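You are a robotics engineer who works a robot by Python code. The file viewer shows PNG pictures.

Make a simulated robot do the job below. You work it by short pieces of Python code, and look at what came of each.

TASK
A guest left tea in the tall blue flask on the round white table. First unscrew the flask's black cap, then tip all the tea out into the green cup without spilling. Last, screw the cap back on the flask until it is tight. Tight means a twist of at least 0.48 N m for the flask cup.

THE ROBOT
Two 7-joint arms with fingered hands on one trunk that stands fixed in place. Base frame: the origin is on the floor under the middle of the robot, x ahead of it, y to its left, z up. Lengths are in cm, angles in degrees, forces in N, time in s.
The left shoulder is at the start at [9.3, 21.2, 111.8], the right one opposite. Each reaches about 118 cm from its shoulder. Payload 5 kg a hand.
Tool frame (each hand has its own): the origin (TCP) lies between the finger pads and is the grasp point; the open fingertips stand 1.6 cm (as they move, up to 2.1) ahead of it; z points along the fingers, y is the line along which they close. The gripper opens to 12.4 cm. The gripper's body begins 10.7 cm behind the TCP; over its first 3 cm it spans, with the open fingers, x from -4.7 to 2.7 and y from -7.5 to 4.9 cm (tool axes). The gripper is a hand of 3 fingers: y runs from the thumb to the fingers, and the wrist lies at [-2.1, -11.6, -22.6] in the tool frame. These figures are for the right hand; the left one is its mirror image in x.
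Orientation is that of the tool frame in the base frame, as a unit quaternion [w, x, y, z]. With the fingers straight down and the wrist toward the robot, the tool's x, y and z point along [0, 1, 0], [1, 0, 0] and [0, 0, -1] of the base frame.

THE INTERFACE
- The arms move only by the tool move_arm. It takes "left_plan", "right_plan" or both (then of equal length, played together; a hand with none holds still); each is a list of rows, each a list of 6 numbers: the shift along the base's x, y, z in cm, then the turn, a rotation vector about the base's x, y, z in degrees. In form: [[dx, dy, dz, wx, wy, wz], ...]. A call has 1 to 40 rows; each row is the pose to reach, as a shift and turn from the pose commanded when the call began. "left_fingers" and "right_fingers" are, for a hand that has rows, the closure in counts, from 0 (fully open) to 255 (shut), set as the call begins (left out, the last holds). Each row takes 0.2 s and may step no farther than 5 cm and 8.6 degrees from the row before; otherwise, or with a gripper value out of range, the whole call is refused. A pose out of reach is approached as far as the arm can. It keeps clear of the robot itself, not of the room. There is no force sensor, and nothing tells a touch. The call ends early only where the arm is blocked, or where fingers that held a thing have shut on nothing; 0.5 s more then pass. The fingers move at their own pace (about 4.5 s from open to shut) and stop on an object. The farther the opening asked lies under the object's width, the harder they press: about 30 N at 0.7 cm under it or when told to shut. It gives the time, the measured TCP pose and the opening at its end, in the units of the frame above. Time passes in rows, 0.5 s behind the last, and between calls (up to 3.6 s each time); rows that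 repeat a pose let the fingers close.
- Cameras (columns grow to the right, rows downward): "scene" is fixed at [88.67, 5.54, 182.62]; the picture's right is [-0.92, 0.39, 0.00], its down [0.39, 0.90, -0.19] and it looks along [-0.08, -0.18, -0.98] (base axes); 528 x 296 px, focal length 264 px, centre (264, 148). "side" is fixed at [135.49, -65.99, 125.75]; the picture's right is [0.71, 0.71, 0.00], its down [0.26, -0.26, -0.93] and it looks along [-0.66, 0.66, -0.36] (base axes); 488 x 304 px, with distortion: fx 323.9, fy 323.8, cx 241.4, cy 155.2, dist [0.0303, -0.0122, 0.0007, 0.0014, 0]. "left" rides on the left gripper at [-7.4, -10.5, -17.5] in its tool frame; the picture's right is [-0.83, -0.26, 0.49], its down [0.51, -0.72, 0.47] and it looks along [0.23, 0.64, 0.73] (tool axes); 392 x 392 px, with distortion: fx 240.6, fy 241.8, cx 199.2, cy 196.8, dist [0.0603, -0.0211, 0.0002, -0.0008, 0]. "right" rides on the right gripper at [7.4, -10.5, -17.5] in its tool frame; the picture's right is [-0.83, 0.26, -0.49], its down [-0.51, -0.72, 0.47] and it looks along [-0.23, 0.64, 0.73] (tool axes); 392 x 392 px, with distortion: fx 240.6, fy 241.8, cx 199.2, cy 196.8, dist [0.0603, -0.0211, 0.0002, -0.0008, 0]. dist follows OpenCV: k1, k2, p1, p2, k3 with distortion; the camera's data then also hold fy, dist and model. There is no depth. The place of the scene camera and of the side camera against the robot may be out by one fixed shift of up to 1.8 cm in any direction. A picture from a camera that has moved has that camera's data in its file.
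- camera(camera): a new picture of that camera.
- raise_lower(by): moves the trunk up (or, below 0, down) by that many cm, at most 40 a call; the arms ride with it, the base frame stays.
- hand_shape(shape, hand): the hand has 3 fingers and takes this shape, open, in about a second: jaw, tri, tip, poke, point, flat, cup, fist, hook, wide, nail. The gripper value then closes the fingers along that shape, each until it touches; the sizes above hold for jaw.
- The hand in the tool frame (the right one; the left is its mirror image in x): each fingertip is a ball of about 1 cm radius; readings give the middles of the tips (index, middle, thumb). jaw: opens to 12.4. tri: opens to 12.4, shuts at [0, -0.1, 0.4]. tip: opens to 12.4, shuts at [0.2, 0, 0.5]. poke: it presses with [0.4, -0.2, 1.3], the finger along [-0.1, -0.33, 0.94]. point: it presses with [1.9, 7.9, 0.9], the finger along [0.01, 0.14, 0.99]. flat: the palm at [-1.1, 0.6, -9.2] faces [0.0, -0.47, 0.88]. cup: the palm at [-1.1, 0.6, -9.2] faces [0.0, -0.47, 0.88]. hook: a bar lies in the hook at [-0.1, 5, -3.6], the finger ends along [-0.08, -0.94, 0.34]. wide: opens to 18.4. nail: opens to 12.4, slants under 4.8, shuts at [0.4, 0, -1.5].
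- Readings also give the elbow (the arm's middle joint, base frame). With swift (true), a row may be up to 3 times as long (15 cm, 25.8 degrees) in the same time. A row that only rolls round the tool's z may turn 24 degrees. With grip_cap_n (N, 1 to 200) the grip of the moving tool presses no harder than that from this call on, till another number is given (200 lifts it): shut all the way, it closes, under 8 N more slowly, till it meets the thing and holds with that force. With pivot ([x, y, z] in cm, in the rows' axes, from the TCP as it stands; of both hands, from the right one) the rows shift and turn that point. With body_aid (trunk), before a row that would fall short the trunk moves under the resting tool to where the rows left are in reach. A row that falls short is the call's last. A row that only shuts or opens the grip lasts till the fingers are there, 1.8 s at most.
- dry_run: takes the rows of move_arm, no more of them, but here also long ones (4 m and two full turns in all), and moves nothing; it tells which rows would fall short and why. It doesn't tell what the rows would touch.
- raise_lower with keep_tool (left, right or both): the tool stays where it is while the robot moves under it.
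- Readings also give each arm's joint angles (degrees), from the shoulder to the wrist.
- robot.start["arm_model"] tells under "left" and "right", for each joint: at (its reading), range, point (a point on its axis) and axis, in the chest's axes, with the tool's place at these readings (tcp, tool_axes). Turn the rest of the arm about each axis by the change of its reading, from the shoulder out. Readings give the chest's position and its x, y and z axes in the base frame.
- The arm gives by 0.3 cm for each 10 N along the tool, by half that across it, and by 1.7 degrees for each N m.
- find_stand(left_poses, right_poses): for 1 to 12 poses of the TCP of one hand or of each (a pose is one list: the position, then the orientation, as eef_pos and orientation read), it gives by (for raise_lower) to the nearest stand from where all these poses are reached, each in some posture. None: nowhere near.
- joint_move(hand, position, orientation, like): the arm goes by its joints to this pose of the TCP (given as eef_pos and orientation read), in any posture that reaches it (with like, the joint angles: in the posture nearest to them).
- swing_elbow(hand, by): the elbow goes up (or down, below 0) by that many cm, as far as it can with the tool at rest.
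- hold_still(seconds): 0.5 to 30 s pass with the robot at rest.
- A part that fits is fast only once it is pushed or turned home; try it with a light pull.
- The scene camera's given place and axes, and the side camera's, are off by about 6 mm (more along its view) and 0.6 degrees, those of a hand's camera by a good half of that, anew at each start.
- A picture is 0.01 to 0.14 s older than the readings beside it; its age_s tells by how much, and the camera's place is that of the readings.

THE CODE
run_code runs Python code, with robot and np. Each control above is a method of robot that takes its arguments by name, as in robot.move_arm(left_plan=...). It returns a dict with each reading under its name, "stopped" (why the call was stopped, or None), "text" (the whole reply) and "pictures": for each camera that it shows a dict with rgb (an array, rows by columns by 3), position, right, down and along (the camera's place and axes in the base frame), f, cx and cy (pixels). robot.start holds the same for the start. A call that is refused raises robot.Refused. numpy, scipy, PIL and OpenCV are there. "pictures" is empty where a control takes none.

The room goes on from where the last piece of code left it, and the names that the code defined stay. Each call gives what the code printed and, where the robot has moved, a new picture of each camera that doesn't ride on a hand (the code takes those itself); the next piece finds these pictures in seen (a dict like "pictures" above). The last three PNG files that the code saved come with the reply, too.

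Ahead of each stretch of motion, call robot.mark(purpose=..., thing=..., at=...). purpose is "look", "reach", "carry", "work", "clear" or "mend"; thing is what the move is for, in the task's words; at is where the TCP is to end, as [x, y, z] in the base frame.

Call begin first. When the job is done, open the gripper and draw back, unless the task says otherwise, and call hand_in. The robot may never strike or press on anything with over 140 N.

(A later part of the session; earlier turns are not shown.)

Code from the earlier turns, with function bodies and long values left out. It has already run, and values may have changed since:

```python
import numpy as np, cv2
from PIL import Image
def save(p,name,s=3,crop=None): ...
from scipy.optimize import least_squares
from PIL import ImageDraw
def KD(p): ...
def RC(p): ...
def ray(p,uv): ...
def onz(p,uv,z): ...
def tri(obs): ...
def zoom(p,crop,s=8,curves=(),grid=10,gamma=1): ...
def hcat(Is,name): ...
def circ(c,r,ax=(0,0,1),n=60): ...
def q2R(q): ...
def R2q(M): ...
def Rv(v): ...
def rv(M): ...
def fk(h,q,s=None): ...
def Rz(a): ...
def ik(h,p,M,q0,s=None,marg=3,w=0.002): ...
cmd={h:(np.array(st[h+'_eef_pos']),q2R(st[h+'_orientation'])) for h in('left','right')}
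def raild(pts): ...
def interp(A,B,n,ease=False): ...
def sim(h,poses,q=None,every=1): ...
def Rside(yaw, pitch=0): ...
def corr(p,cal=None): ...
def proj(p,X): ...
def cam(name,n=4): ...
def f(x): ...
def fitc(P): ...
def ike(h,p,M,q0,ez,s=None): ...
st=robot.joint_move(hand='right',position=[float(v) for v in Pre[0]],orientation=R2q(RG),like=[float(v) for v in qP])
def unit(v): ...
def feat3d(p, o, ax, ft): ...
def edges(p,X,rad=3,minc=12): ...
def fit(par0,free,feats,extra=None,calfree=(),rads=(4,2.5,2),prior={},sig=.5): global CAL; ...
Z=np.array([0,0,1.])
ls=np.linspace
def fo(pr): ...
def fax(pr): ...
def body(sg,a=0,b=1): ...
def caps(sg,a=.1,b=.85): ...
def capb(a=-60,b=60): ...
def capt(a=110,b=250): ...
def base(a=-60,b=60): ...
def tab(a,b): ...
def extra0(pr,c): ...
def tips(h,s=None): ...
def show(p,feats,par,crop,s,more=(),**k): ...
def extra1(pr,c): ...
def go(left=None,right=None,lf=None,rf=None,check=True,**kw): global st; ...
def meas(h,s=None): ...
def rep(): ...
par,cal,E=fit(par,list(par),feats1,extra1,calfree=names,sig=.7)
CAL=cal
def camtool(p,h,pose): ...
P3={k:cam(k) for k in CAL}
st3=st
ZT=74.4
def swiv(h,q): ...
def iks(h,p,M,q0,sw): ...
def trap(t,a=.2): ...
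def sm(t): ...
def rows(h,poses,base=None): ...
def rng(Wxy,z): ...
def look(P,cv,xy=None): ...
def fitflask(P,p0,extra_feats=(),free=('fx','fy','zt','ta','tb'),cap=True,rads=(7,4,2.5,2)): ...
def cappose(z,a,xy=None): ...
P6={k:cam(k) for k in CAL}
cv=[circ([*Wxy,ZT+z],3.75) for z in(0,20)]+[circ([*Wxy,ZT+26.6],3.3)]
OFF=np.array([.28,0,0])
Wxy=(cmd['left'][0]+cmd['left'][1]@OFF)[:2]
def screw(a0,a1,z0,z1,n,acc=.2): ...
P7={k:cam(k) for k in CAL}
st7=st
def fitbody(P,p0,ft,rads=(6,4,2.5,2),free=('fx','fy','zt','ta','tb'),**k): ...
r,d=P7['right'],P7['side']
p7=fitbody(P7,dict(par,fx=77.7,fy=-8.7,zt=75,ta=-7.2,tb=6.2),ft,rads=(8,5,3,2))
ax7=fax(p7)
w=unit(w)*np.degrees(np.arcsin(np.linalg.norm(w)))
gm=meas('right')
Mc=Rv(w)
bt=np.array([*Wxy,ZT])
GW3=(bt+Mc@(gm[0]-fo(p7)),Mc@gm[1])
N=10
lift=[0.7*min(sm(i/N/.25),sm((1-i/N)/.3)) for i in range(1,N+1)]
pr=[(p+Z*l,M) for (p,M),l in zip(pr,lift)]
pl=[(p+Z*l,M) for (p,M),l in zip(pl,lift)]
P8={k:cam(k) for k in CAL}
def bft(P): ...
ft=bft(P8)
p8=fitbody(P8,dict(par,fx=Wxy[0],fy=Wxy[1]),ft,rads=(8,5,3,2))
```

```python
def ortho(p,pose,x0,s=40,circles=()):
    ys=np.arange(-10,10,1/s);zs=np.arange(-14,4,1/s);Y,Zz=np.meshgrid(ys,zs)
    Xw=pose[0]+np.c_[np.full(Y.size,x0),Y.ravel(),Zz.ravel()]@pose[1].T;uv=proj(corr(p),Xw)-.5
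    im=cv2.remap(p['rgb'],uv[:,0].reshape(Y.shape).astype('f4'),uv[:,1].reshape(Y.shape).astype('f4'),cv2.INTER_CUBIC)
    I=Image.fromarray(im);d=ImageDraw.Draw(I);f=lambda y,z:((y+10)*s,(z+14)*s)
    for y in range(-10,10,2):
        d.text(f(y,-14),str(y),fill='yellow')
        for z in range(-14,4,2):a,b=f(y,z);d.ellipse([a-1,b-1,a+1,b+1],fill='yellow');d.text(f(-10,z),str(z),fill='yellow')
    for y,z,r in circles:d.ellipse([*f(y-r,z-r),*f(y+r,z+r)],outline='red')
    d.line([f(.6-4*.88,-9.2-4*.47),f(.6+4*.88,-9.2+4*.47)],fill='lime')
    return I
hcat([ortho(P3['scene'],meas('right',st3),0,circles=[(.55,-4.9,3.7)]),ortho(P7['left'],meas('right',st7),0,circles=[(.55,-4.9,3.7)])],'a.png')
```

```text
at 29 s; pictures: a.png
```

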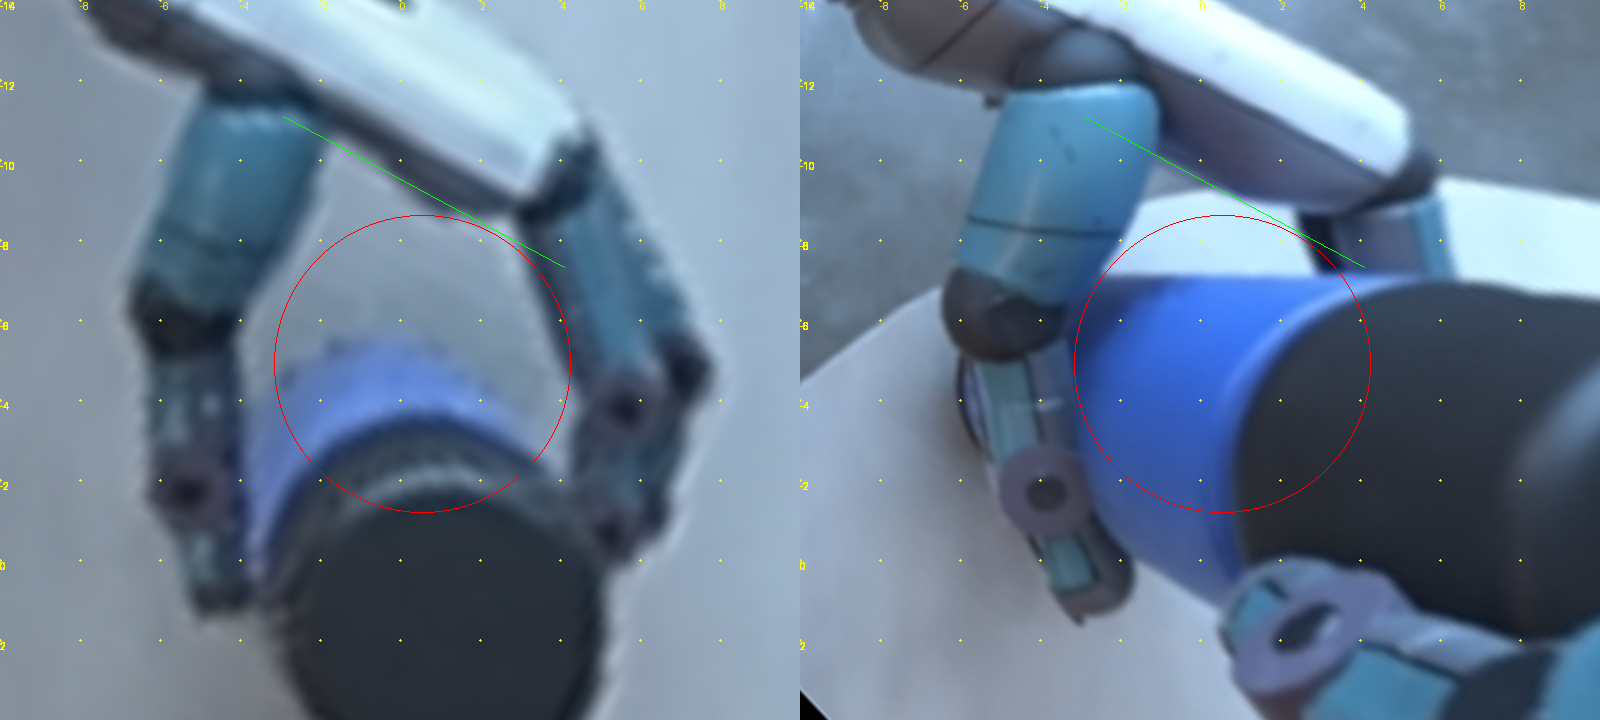

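```python
TC=np.array([104.5,-1.3]);TRAD=33.1
def tabclear(pts):
    t=ls(0,1,30);A=pts[3]+(pts[5]-pts[3])*t[:,None];rad=np.interp(t,[0,.12,.2,.35,.5,.7,.85,1],[6,6,4.5,5,6.5,6.5,5,6])
    dr=np.maximum(np.linalg.norm(A[:,:2]-TC,axis=1)-TRAD,0);dz=np.maximum(A[:,2]-ZT,0);return (np.hypot(dr,dz)-rad).min()
def ik7(h,p,M,q0,v):
    def f(q):
        a,B,pts=fk(h,q);return np.r_[a-p,0.3*rv(B@M.T),0.2*(q[6]-v)]
    r=least_squares(f,q0);return r.x,np.linalg.norm(r.fun)
ob=np.array([-11.41,.34,-3.1])
for xy in[(102.7,8),(101,7.5)]:
  for yaw in(30,40,50,60):
    M=Rside(yaw,3);p=np.array([*xy,ZT])-M@ob;q=np.array(st['right_joint angles'])
    for v in(150,160):
        q,e=ik7('right',p,M,q,v);pts=fk('right',q)[2];print(xy,yaw,q.round(0),round(e,2),pts[3].round(0),pts[5].round(1),'clear',round(tabclear(pts),1))
print(tabclear(fk('right',st['right_joint angles'])[2]))
pts=fk('right',st['right_joint angles'])[2];a=pts[5]-pts[3]
hcat([zoom(corr(P8['side']),(20,110,280,240),6,[circ(pts[3]+a*t,r_,a) for t,r_ in((.2,4.5),(.35,5),(.5,6.5),(.7,6.5),(.85,5),(1,6))],grid=20)],'a.png')
```

```text
(102.7, 8) 30 [ 73. -13. -20.  64. -62. -35. 150.] 0.0 [41. -9. 78.] [80.3  8.9 84.7] clear 2.4
(102.7, 8) 30 [ 78.  -4. -38.  64. -51. -45. 160.] 0.0 [ 44. -16.  79.] [80.3  8.9 84.7] clear 2.5
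(102.7, 8) 40 [ 76.  -2. -34.  67. -44. -33. 150.] 0.0 [ 43. -18.  78.] [80.5  5.  84.7] clear 2.1
(102.7, 8) 40 [ 81.   4. -46.  67. -40. -39. 160.] 0.0 [ 45. -22.  80.] [80.5  5.  84.7] clear 2.7
(102.7, 8) 50 [ 80.   6. -43.  68. -31. -27. 150.] 0.0 [ 45. -24.  80.] [81.4  1.2 84.7] clear 2.5
(102.7, 8) 50 [ 84.   9. -51.  68. -32. -29. 160.] 0.0 [ 47. -26.  82.] [81.4  1.2 84.7] clear 3.1
(102.7, 8) 60 [ 84.  11. -51.  67. -20. -17. 150.] 0.0 [ 47. -28.  83.] [82.9 -2.4 84.7] clear 3.2
(102.7, 8) 60 [ 87.  13. -56.  67. -25. -19. 160.] 0.0 [ 48. -29.  84.] [82.9 -2.4 84.7] clear 3.7
(101, 7.5) 30 [ 72. -10. -25.  68. -58. -39. 150.] 0.0 [ 40. -12.  76.] [78.6  8.4 84.7] clear 2.5
(101, 7.5) 30 [ 78.  -1. -42.  68. -49. -48. 160.] 0.0 [ 44. -18.  79.] [78.6  8.4 84.7] clear 2.7
(101, 7.5) 40 [ 75.   0. -36.  71. -42. -36. 150.] 0.0 [ 42. -19.  77.] [78.8  4.5 84.7] clear 2.4
(101, 7.5) 40 [ 80.   6. -48.  71. -39. -41. 160.] 0.0 [ 45. -24.  80.] [78.8  4.5 84.7] clear 2.9
(101, 7.5) 50 [ 79.   8. -44.  72. -30. -29. 150.] 0.0 [ 44. -25.  79.] [79.7  0.7 84.7] clear 2.7
(101, 7.5) 50 [ 83.  11. -52.  72. -31. -32. 160.] 0.0 [ 46. -28.  82.] [79.7  0.7 84.7] clear 3.3
(101, 7.5) 60 [ 83.  13. -51.  71. -19. -19. 150.] 0.0 [ 46. -30.  82.] [81.2 -2.9 84.7] clear 3.3
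(101, 7.5) 60 [ 86.  15. -57.  71. -24. -21. 160.] 0.0 [ 47. -31.  84.] [81.2 -2.9 84.7] clear 3.8
12.35079016189735
at 29 s; pictures: a.png
```

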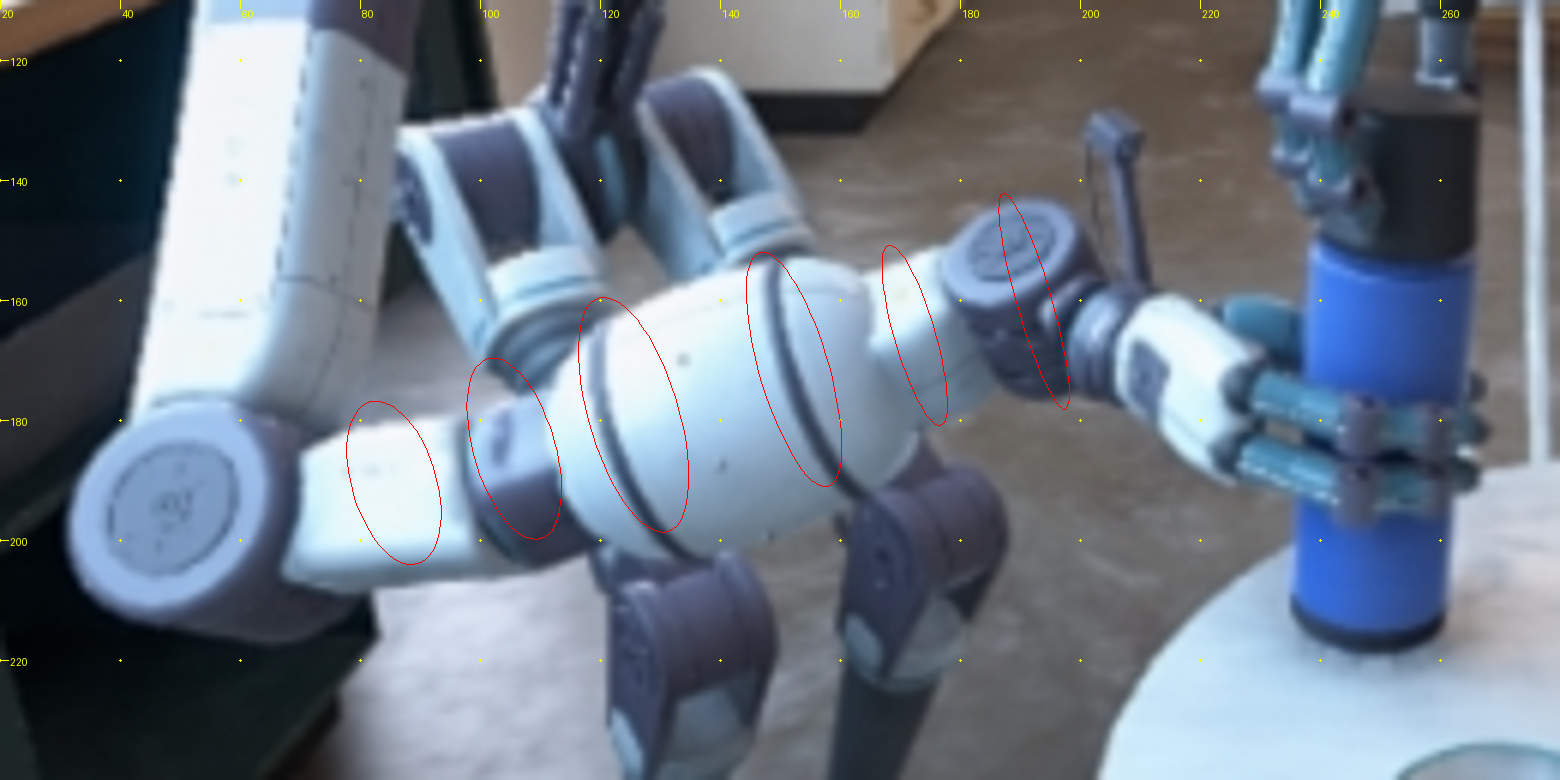

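```python
def co(pr):return np.array([pr['cx'],pr['cy'],pr['cz']])
def cax(pr):return Rv([pr['ca'],pr['cb'],0])@Z
def Cs(sg,a=0,b=1):return lambda p,pr:feat3d(p,co(pr),cax(pr),('side',sg,1.3,pr['ra'],5.8,pr['rt'],ls(a,b,10)))
def Cb(a,b):return lambda p,pr:feat3d(p,co(pr),cax(pr),('arc',0,pr['rr'],ls(a,b,12)))
def Ct(a,b):return lambda p,pr:feat3d(p,co(pr),cax(pr),('arc',pr['hc'],pr['rt']-.2,ls(a,b,12)))
def shoulder(a,b):return lambda p,pr:feat3d(p,fo(pr),fax(pr),('arc',pr['hs'],pr['rb'],ls(a,b,12)))
cp=dict(cx=80.15,cy=-5.75,cz=94.4,ca=0,cb=0,ra=3.68,rt=3.4,rr=3.8,hc=6.6)
def capcv(c):return [circ(co(c),c['rr'],cax(c)),circ(co(c)+c['hc']*cax(c),c['rt']-.2,cax(c))]
hcat([zoom(corr(P['left']),(140,180,300,340),5,capcv(c),grid=20,gamma=.6) for P,c in((P6,cp),(P8,dict(cp,cx=80.2,cy=-5.6,cz=94.9,ca=-2.2,cb=1.6)))],'a.png')
hcat([zoom(corr(P['right']),(0,20,200,250),4,capcv(c),grid=20,gamma=.6) for P,c in((P6,cp),(P8,dict(cp,cx=80.2,cy=-5.6,cz=94.9,ca=-2.2,cb=1.6)))],'b.png')
```

```text
at 29 s; pictures: a.png, b.png
```

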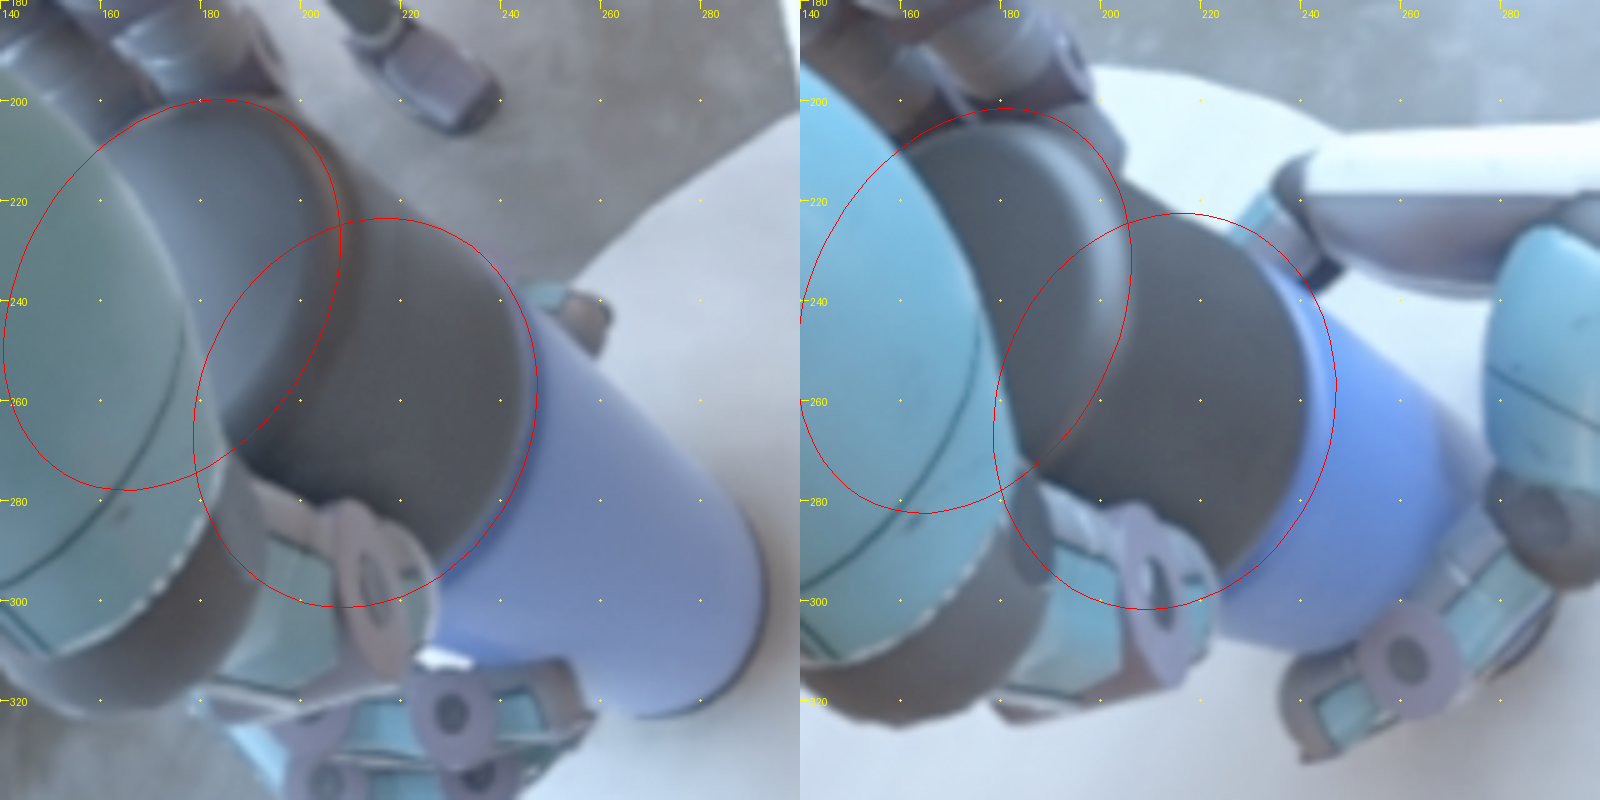

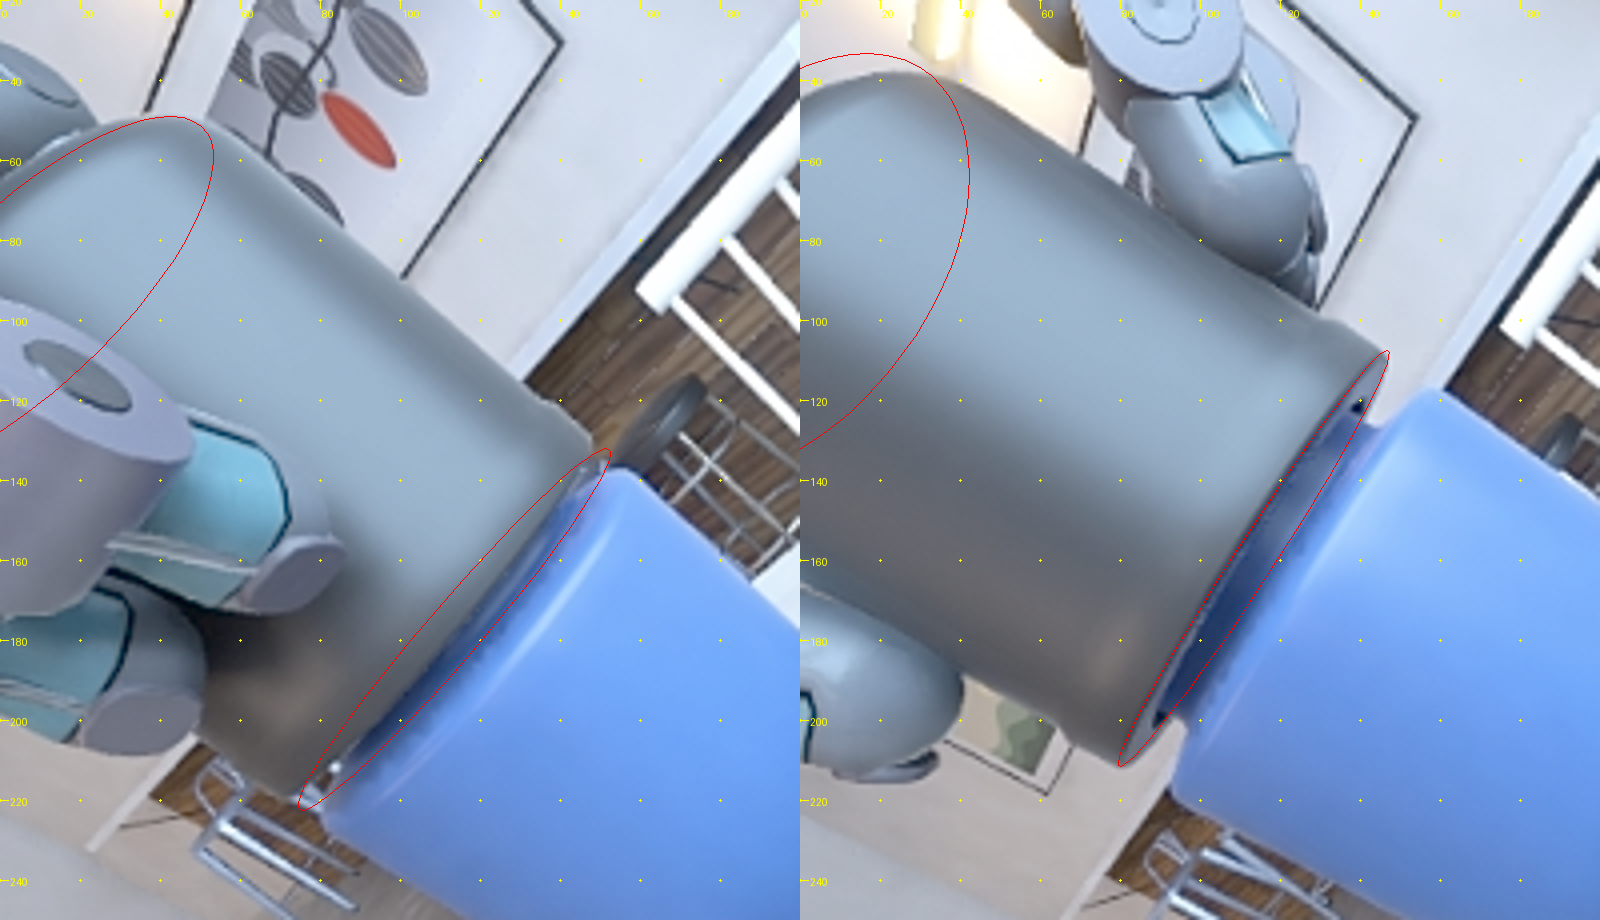

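```python
OFF=np.array([.5,-.08,0]);xy0=(cmd['left'][0]+cmd['left'][1]@OFF)[:2];print(xy0)
b8=fo(p8);Wxy=np.array([79.65,-6.3]);gm=meas('right');Mc=Rv([1.9,-1.6,0])
GW4=(np.array([*Wxy,ZT+.05])+Mc@(gm[0]-b8),Mc@gm[1]);print(GW4[0]-cmd['right'][0],rv(GW4[1]@cmd['right'][1].T))
N=32;pl=[];pr=[]
for i in range(1,N+1):
    s=sm(i/7);t=trap(i/N,.15)
    pl.append(cappose(97.8-.1*s+.45*t,-80+212*t,xy0+(Wxy-xy0)*s))
pr=interp(cmd['right'],GW4,7,True)+[GW4]*(N-7)
robot.mark(purpose='work',thing="flask's black cap",at=[float(v) for v in pl[-1][0]])
go(left=pl,right=pr)
P9={k:cam(k) for k in CAL};st9=st
cv=[circ([*Wxy,ZT+z],3.75) for z in(0,20)]+[circ([*Wxy,ZT+26.6],3.3)]
ft=bft(P9);p9=fitbody(P9,dict(par,fx=Wxy[0],fy=Wxy[1]),ft,rads=(6,4,3,2))
look(P9,cv)
hcat([zoom(p['right'],(50,90,190,240),5,gamma=.7) for p in(P8,P9)],'c.png')
```

```text
[80.42 -5.68]
[-0.34 -0.52  0.24] [ 1.79 -1.05  0.05]
t 35.7 stopped None
left [80.07 -6.   98.07] dp [ 0.1  -0.09 -0.08] dr [-0.91 -0.84 -0.16] w 5.92 q [ 152.   -9. -138.   53.  141. -108.  173.] elb [ 52.  11. 131.] 
    tips [[-0.9, 3.9, 0.59], [1.54, 4.07, 0.52], [0.08, -4.37, 0.29]]
right [82.29 -3.78 85.86] dp [-0.05 -0.02  0.18] dr [0.1  0.18 0.02] w 4.92 q [ 57.  27. -41. 114. -31. -51. 150.] elb [ 29. -40.  72.] 
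    tips [[0.9, 3.39, 0.42], [-1.66, 3.23, 0.34], [0.32, -2.62, 0.14]]
{'fx': (80.1, 0.08), 'fy': (-5.89, 0.05), 'zt': (74.73, 0.1), 'ta': (1.8, 0.19), 'tb': (-1.55, 0.41)}
res [('ri', 12, 0.1), ('ri', 12, -0.1), ('ri', 11, -0.9), ('ri', 11, 0.0), ('si', 11, 0.6), ('si', 12, 0.5), ('si', 12, 0.1), ('si', 12, -0.6), ('si', 12, 0.0)]
base [80.1  -5.89 74.73] cap [79.48 -6.61 97.71] tool: base [-11.27   0.37  -2.43] axis [99.54 -1.06 -9.49] mid [-0.22  0.25 -3.48]
at 36 s; pictures: scene, side, a.png, b.png, c.png
```

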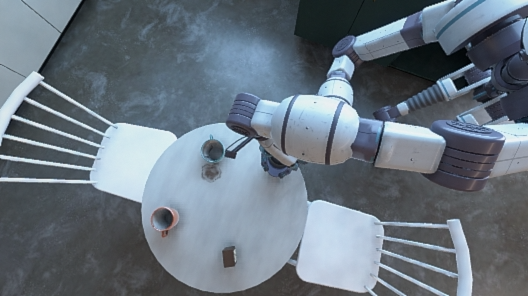

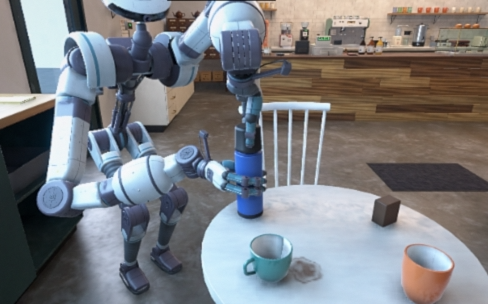

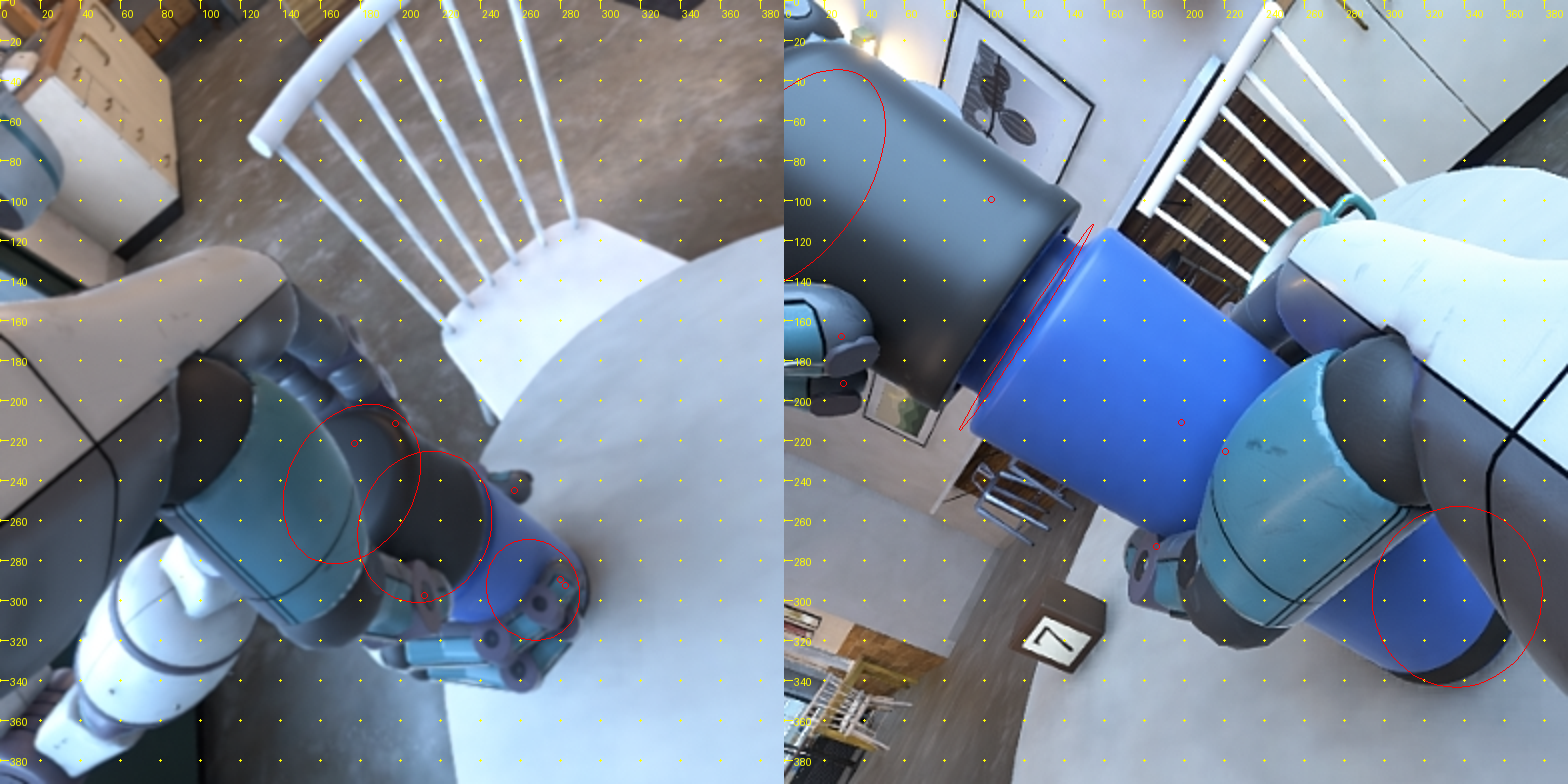

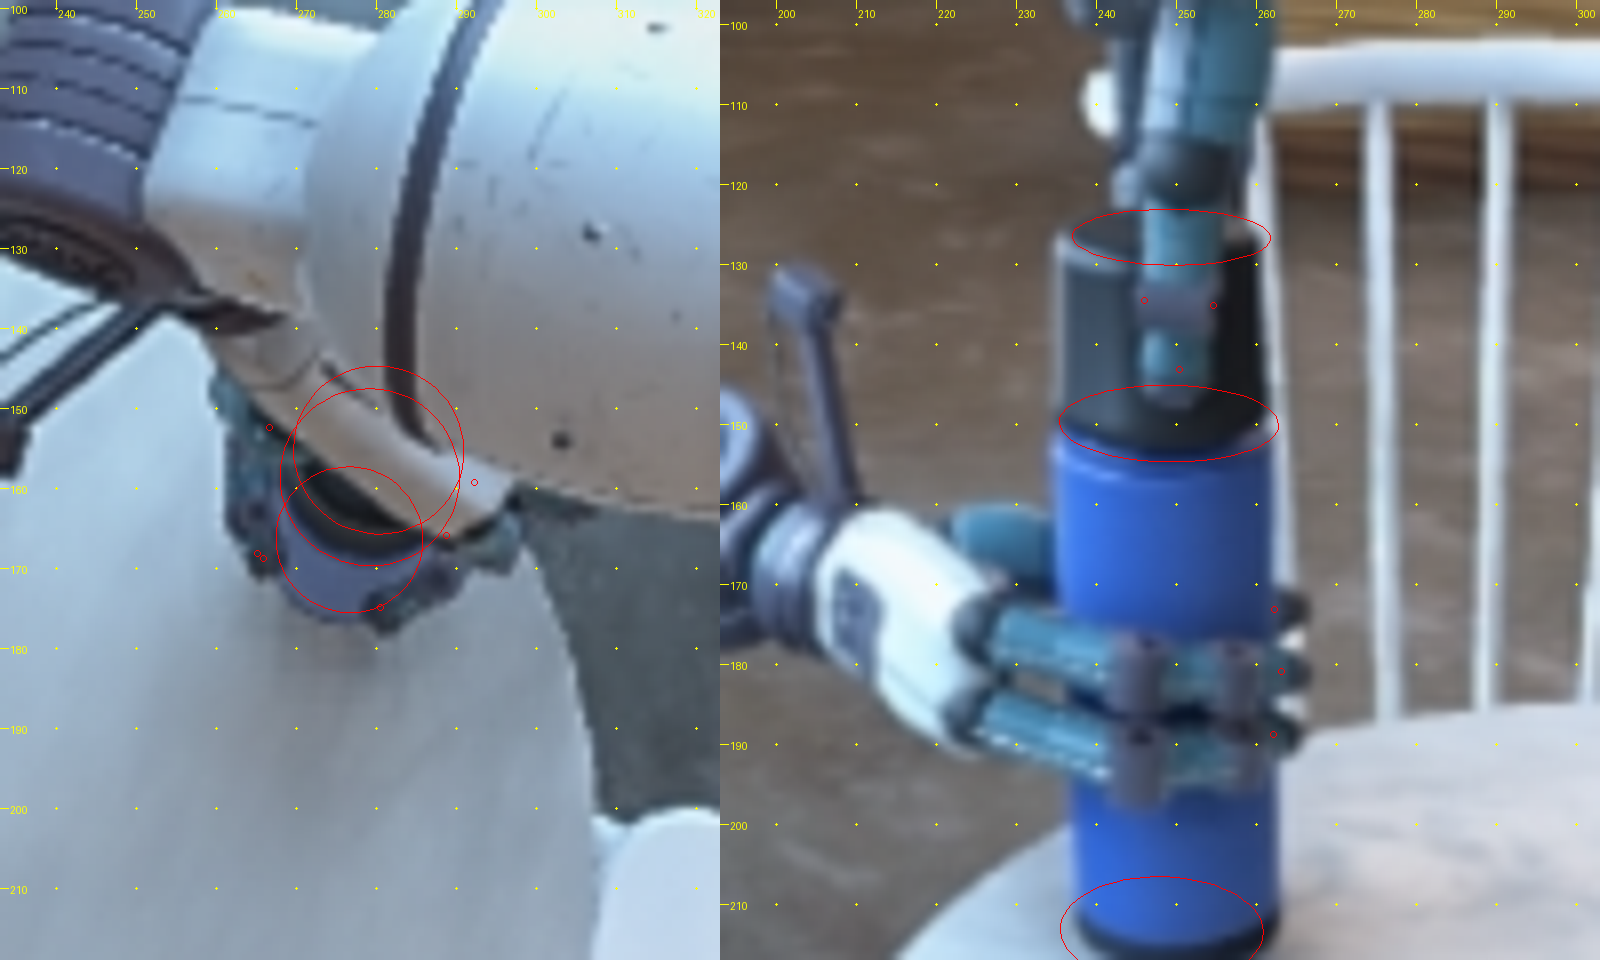

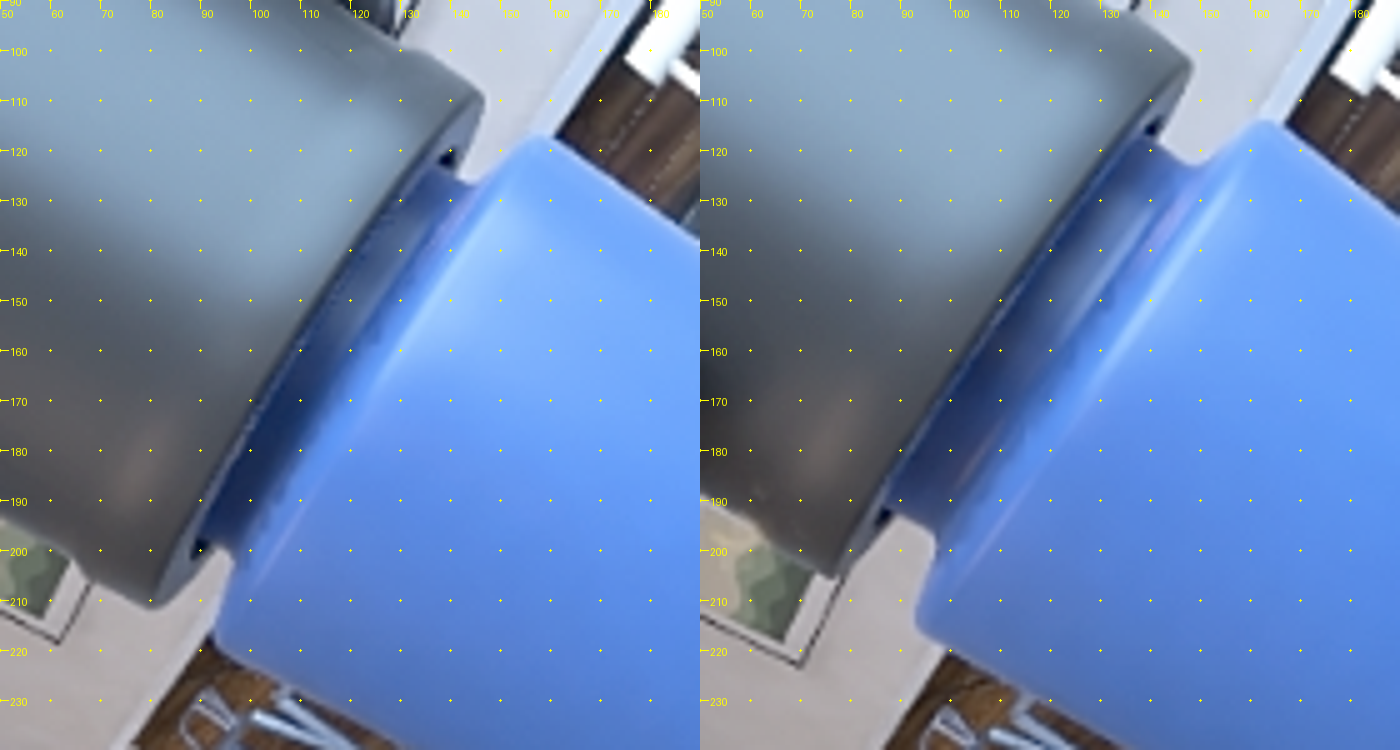

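```python
pl=screw(132,132,98.15,98.85,3,.3)
go(left=pl)
P10={k:cam(k) for k in CAL};st10=st
ft=bft(P10);p10=fitbody(P10,p9,ft,rads=(6,4,3,2))
hcat([zoom(p['right'],(50,70,190,240),5,gamma=.7) for p in(P9,P10)],'c.png')
```

```text
t 36.8 stopped None
left [80.14 -5.99 98.36] dp [ 0.17 -0.08 -0.49] dr [-0.86 -0.95 -0.42] w 5.92 q [ 152.   -9. -137.   53.  141. -109.  173.] elb [ 52.  11. 131.] 
    tips [[-0.9, 3.9, 0.59], [1.54, 4.07, 0.52], [-0.08, -4.45, 0.31]]
right [82.36 -3.68 85.9 ] dp [0.02 0.08 0.22] dr [ 0.04  0.33 -0.14] w 4.9 q [ 58.  27. -41. 114. -31. -52. 149.] elb [ 29. -41.  73.] 
    tips [[0.9, 3.39, 0.42], [-1.66, 3.23, 0.34], [0.32, -2.62, 0.14]]
{'fx': (79.96, 0.08), 'fy': (-5.88, 0.05), 'zt': (74.84, 0.1), 'ta': (1.91, 0.18), 'tb': (-1.13, 0.39)}
res [('ri', 12, -0.0), ('ri', 12, 0.0), ('ri', 11, -1.1), ('ri', 11, 0.0), ('si', 11, 0.3), ('si', 12, 0.1), ('si', 12, -0.2), ('si', 12, -1.0), ('si', 12, 0.1)]
base [79.96 -5.88 74.84] cap [79.51 -6.65 97.82] tool: base [-11.22   0.32  -2.62] axis [99.56 -0.53 -9.31] mid [-0.17  0.26 -3.65]
at 37 s; pictures: scene, side, c.png
```

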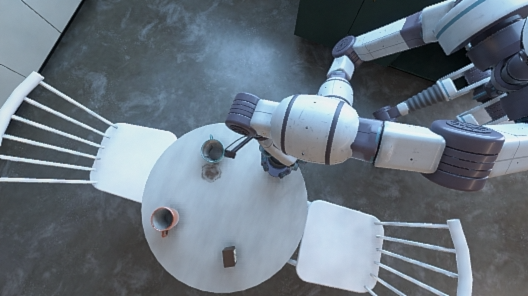

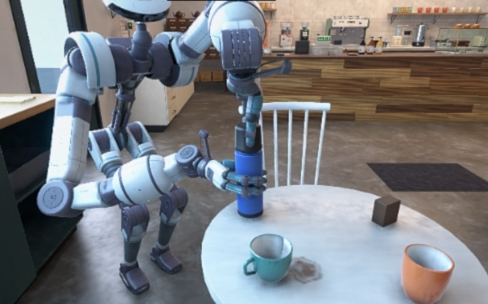

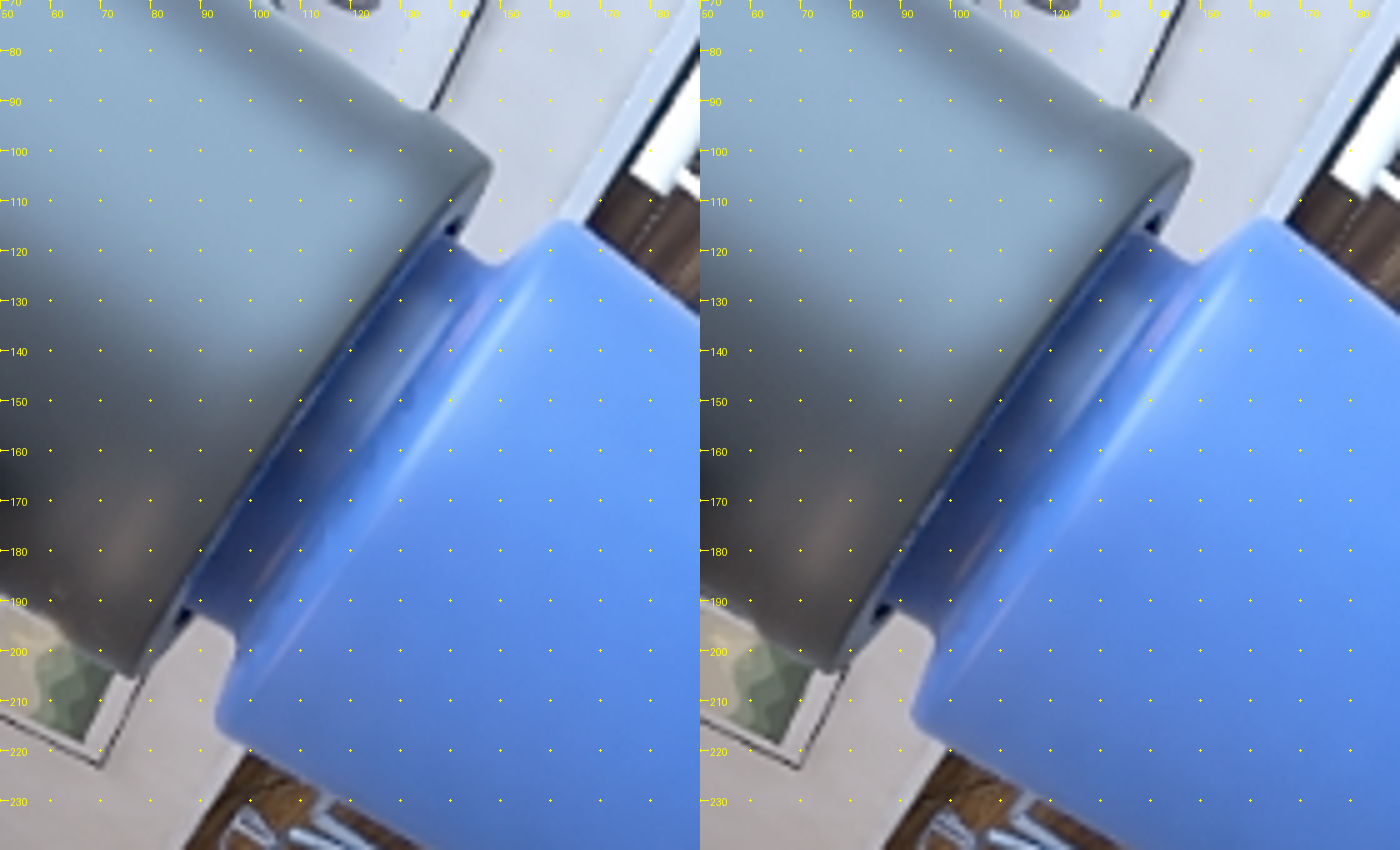

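```python
Wxy=np.array([80.0,-5.9]);M=Rside(40,4.8);ob=np.array([-11.25,.33,-2.58])
M=M@Rv([0,0,.4])
GW5=(np.array([*Wxy,ZT-.08])-M@ob,M);print(GW5[0]-cmd['right'][0],rv(GW5[1]@cmd['right'][1].T),M.T@Z)
OFF=np.array([.33,-.05,0]);xy0=(cmd['left'][0]+cmd['left'][1]@OFF)[:2]
N=40;pl=[]
for i in range(1,N+1):
    s=sm((i-2)/7);t=trap((i-3)/(N-3),.12)
    pl.append(cappose(98.85-.75*sm(i/3)-.25*s,132-262*t,xy0+(Wxy-xy0)*s))
pr=[cmd['right']]*2+interp(cmd['right'],GW5,7,True)+[GW5]*(N-9)
robot.mark(purpose='reach',thing="flask's black cap",at=[float(v) for v in pl[-1][0]])
go(left=pl,right=pr,lf=62)
P11={k:cam(k) for k in CAL};st11=st
cv=[circ([*Wxy,ZT+z],3.75) for z in(0,20.5)]+[circ([*Wxy,ZT+27.1],3.2)]
ft=bft(P11);p11=fitbody(P11,dict(par,fx=Wxy[0],fy=Wxy[1]),ft,rads=(6,4,3,2))
look(P11,cv)
hcat([zoom(p['right'],(50,90,190,240),5,gamma=.7) for p in(P10,P11)],'c.png')
```

```text
[ 0.19  0.31 -0.36] [-1.44  1.1  -0.54] [ 1.   -0.01 -0.08]
t 45.3 stopped None
left [79.58 -5.79 97.93] dp [-0.14 -0.06  0.08] dr [-0.04 -0.11  0.01] w 9.36 q [128.  16. -84.  63. 126. -92. -80.] elb [ 56.  31. 115.] 
    tips [[-0.92, 5.58, 0.51], [1.58, 5.61, 0.57], [-0.05, -5.85, 0.24]]
right [82.61 -3.49 85.61] dp [ 0.08 -0.04  0.29] dr [0.16 0.47 0.41] w 4.88 q [ 58.  27. -42. 114. -29. -53. 148.] elb [ 29. -41.  73.] 
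    tips [[0.9, 3.39, 0.42], [-1.66, 3.23, 0.34], [0.13, -2.62, 0.09]]
{'fx': (80.01, 0.08), 'fy': (-6.13, 0.04), 'zt': (74.63, 0.1), 'ta': (-0.26, 0.19), 'tb': (-0.28, 0.43)}
res [('ri', 12, -0.0), ('ri', 12, -0.0), ('ri', 11, -0.1), ('ri', 11, -0.0), ('si', 12, 0.6), ('si', 12, 0.2), ('si', 12, -0.2), ('si', 12, -0.8), ('si', 12, 0.0)]
base [80.01 -6.13 74.63] cap [79.89 -6.02 97.63] tool: base [-11.26   0.48  -2.71] axis [99.58 -2.1  -8.89] mid [-0.2   0.25 -3.7 ]
at 45 s; pictures: scene, side, a.png, b.png, c.png
```

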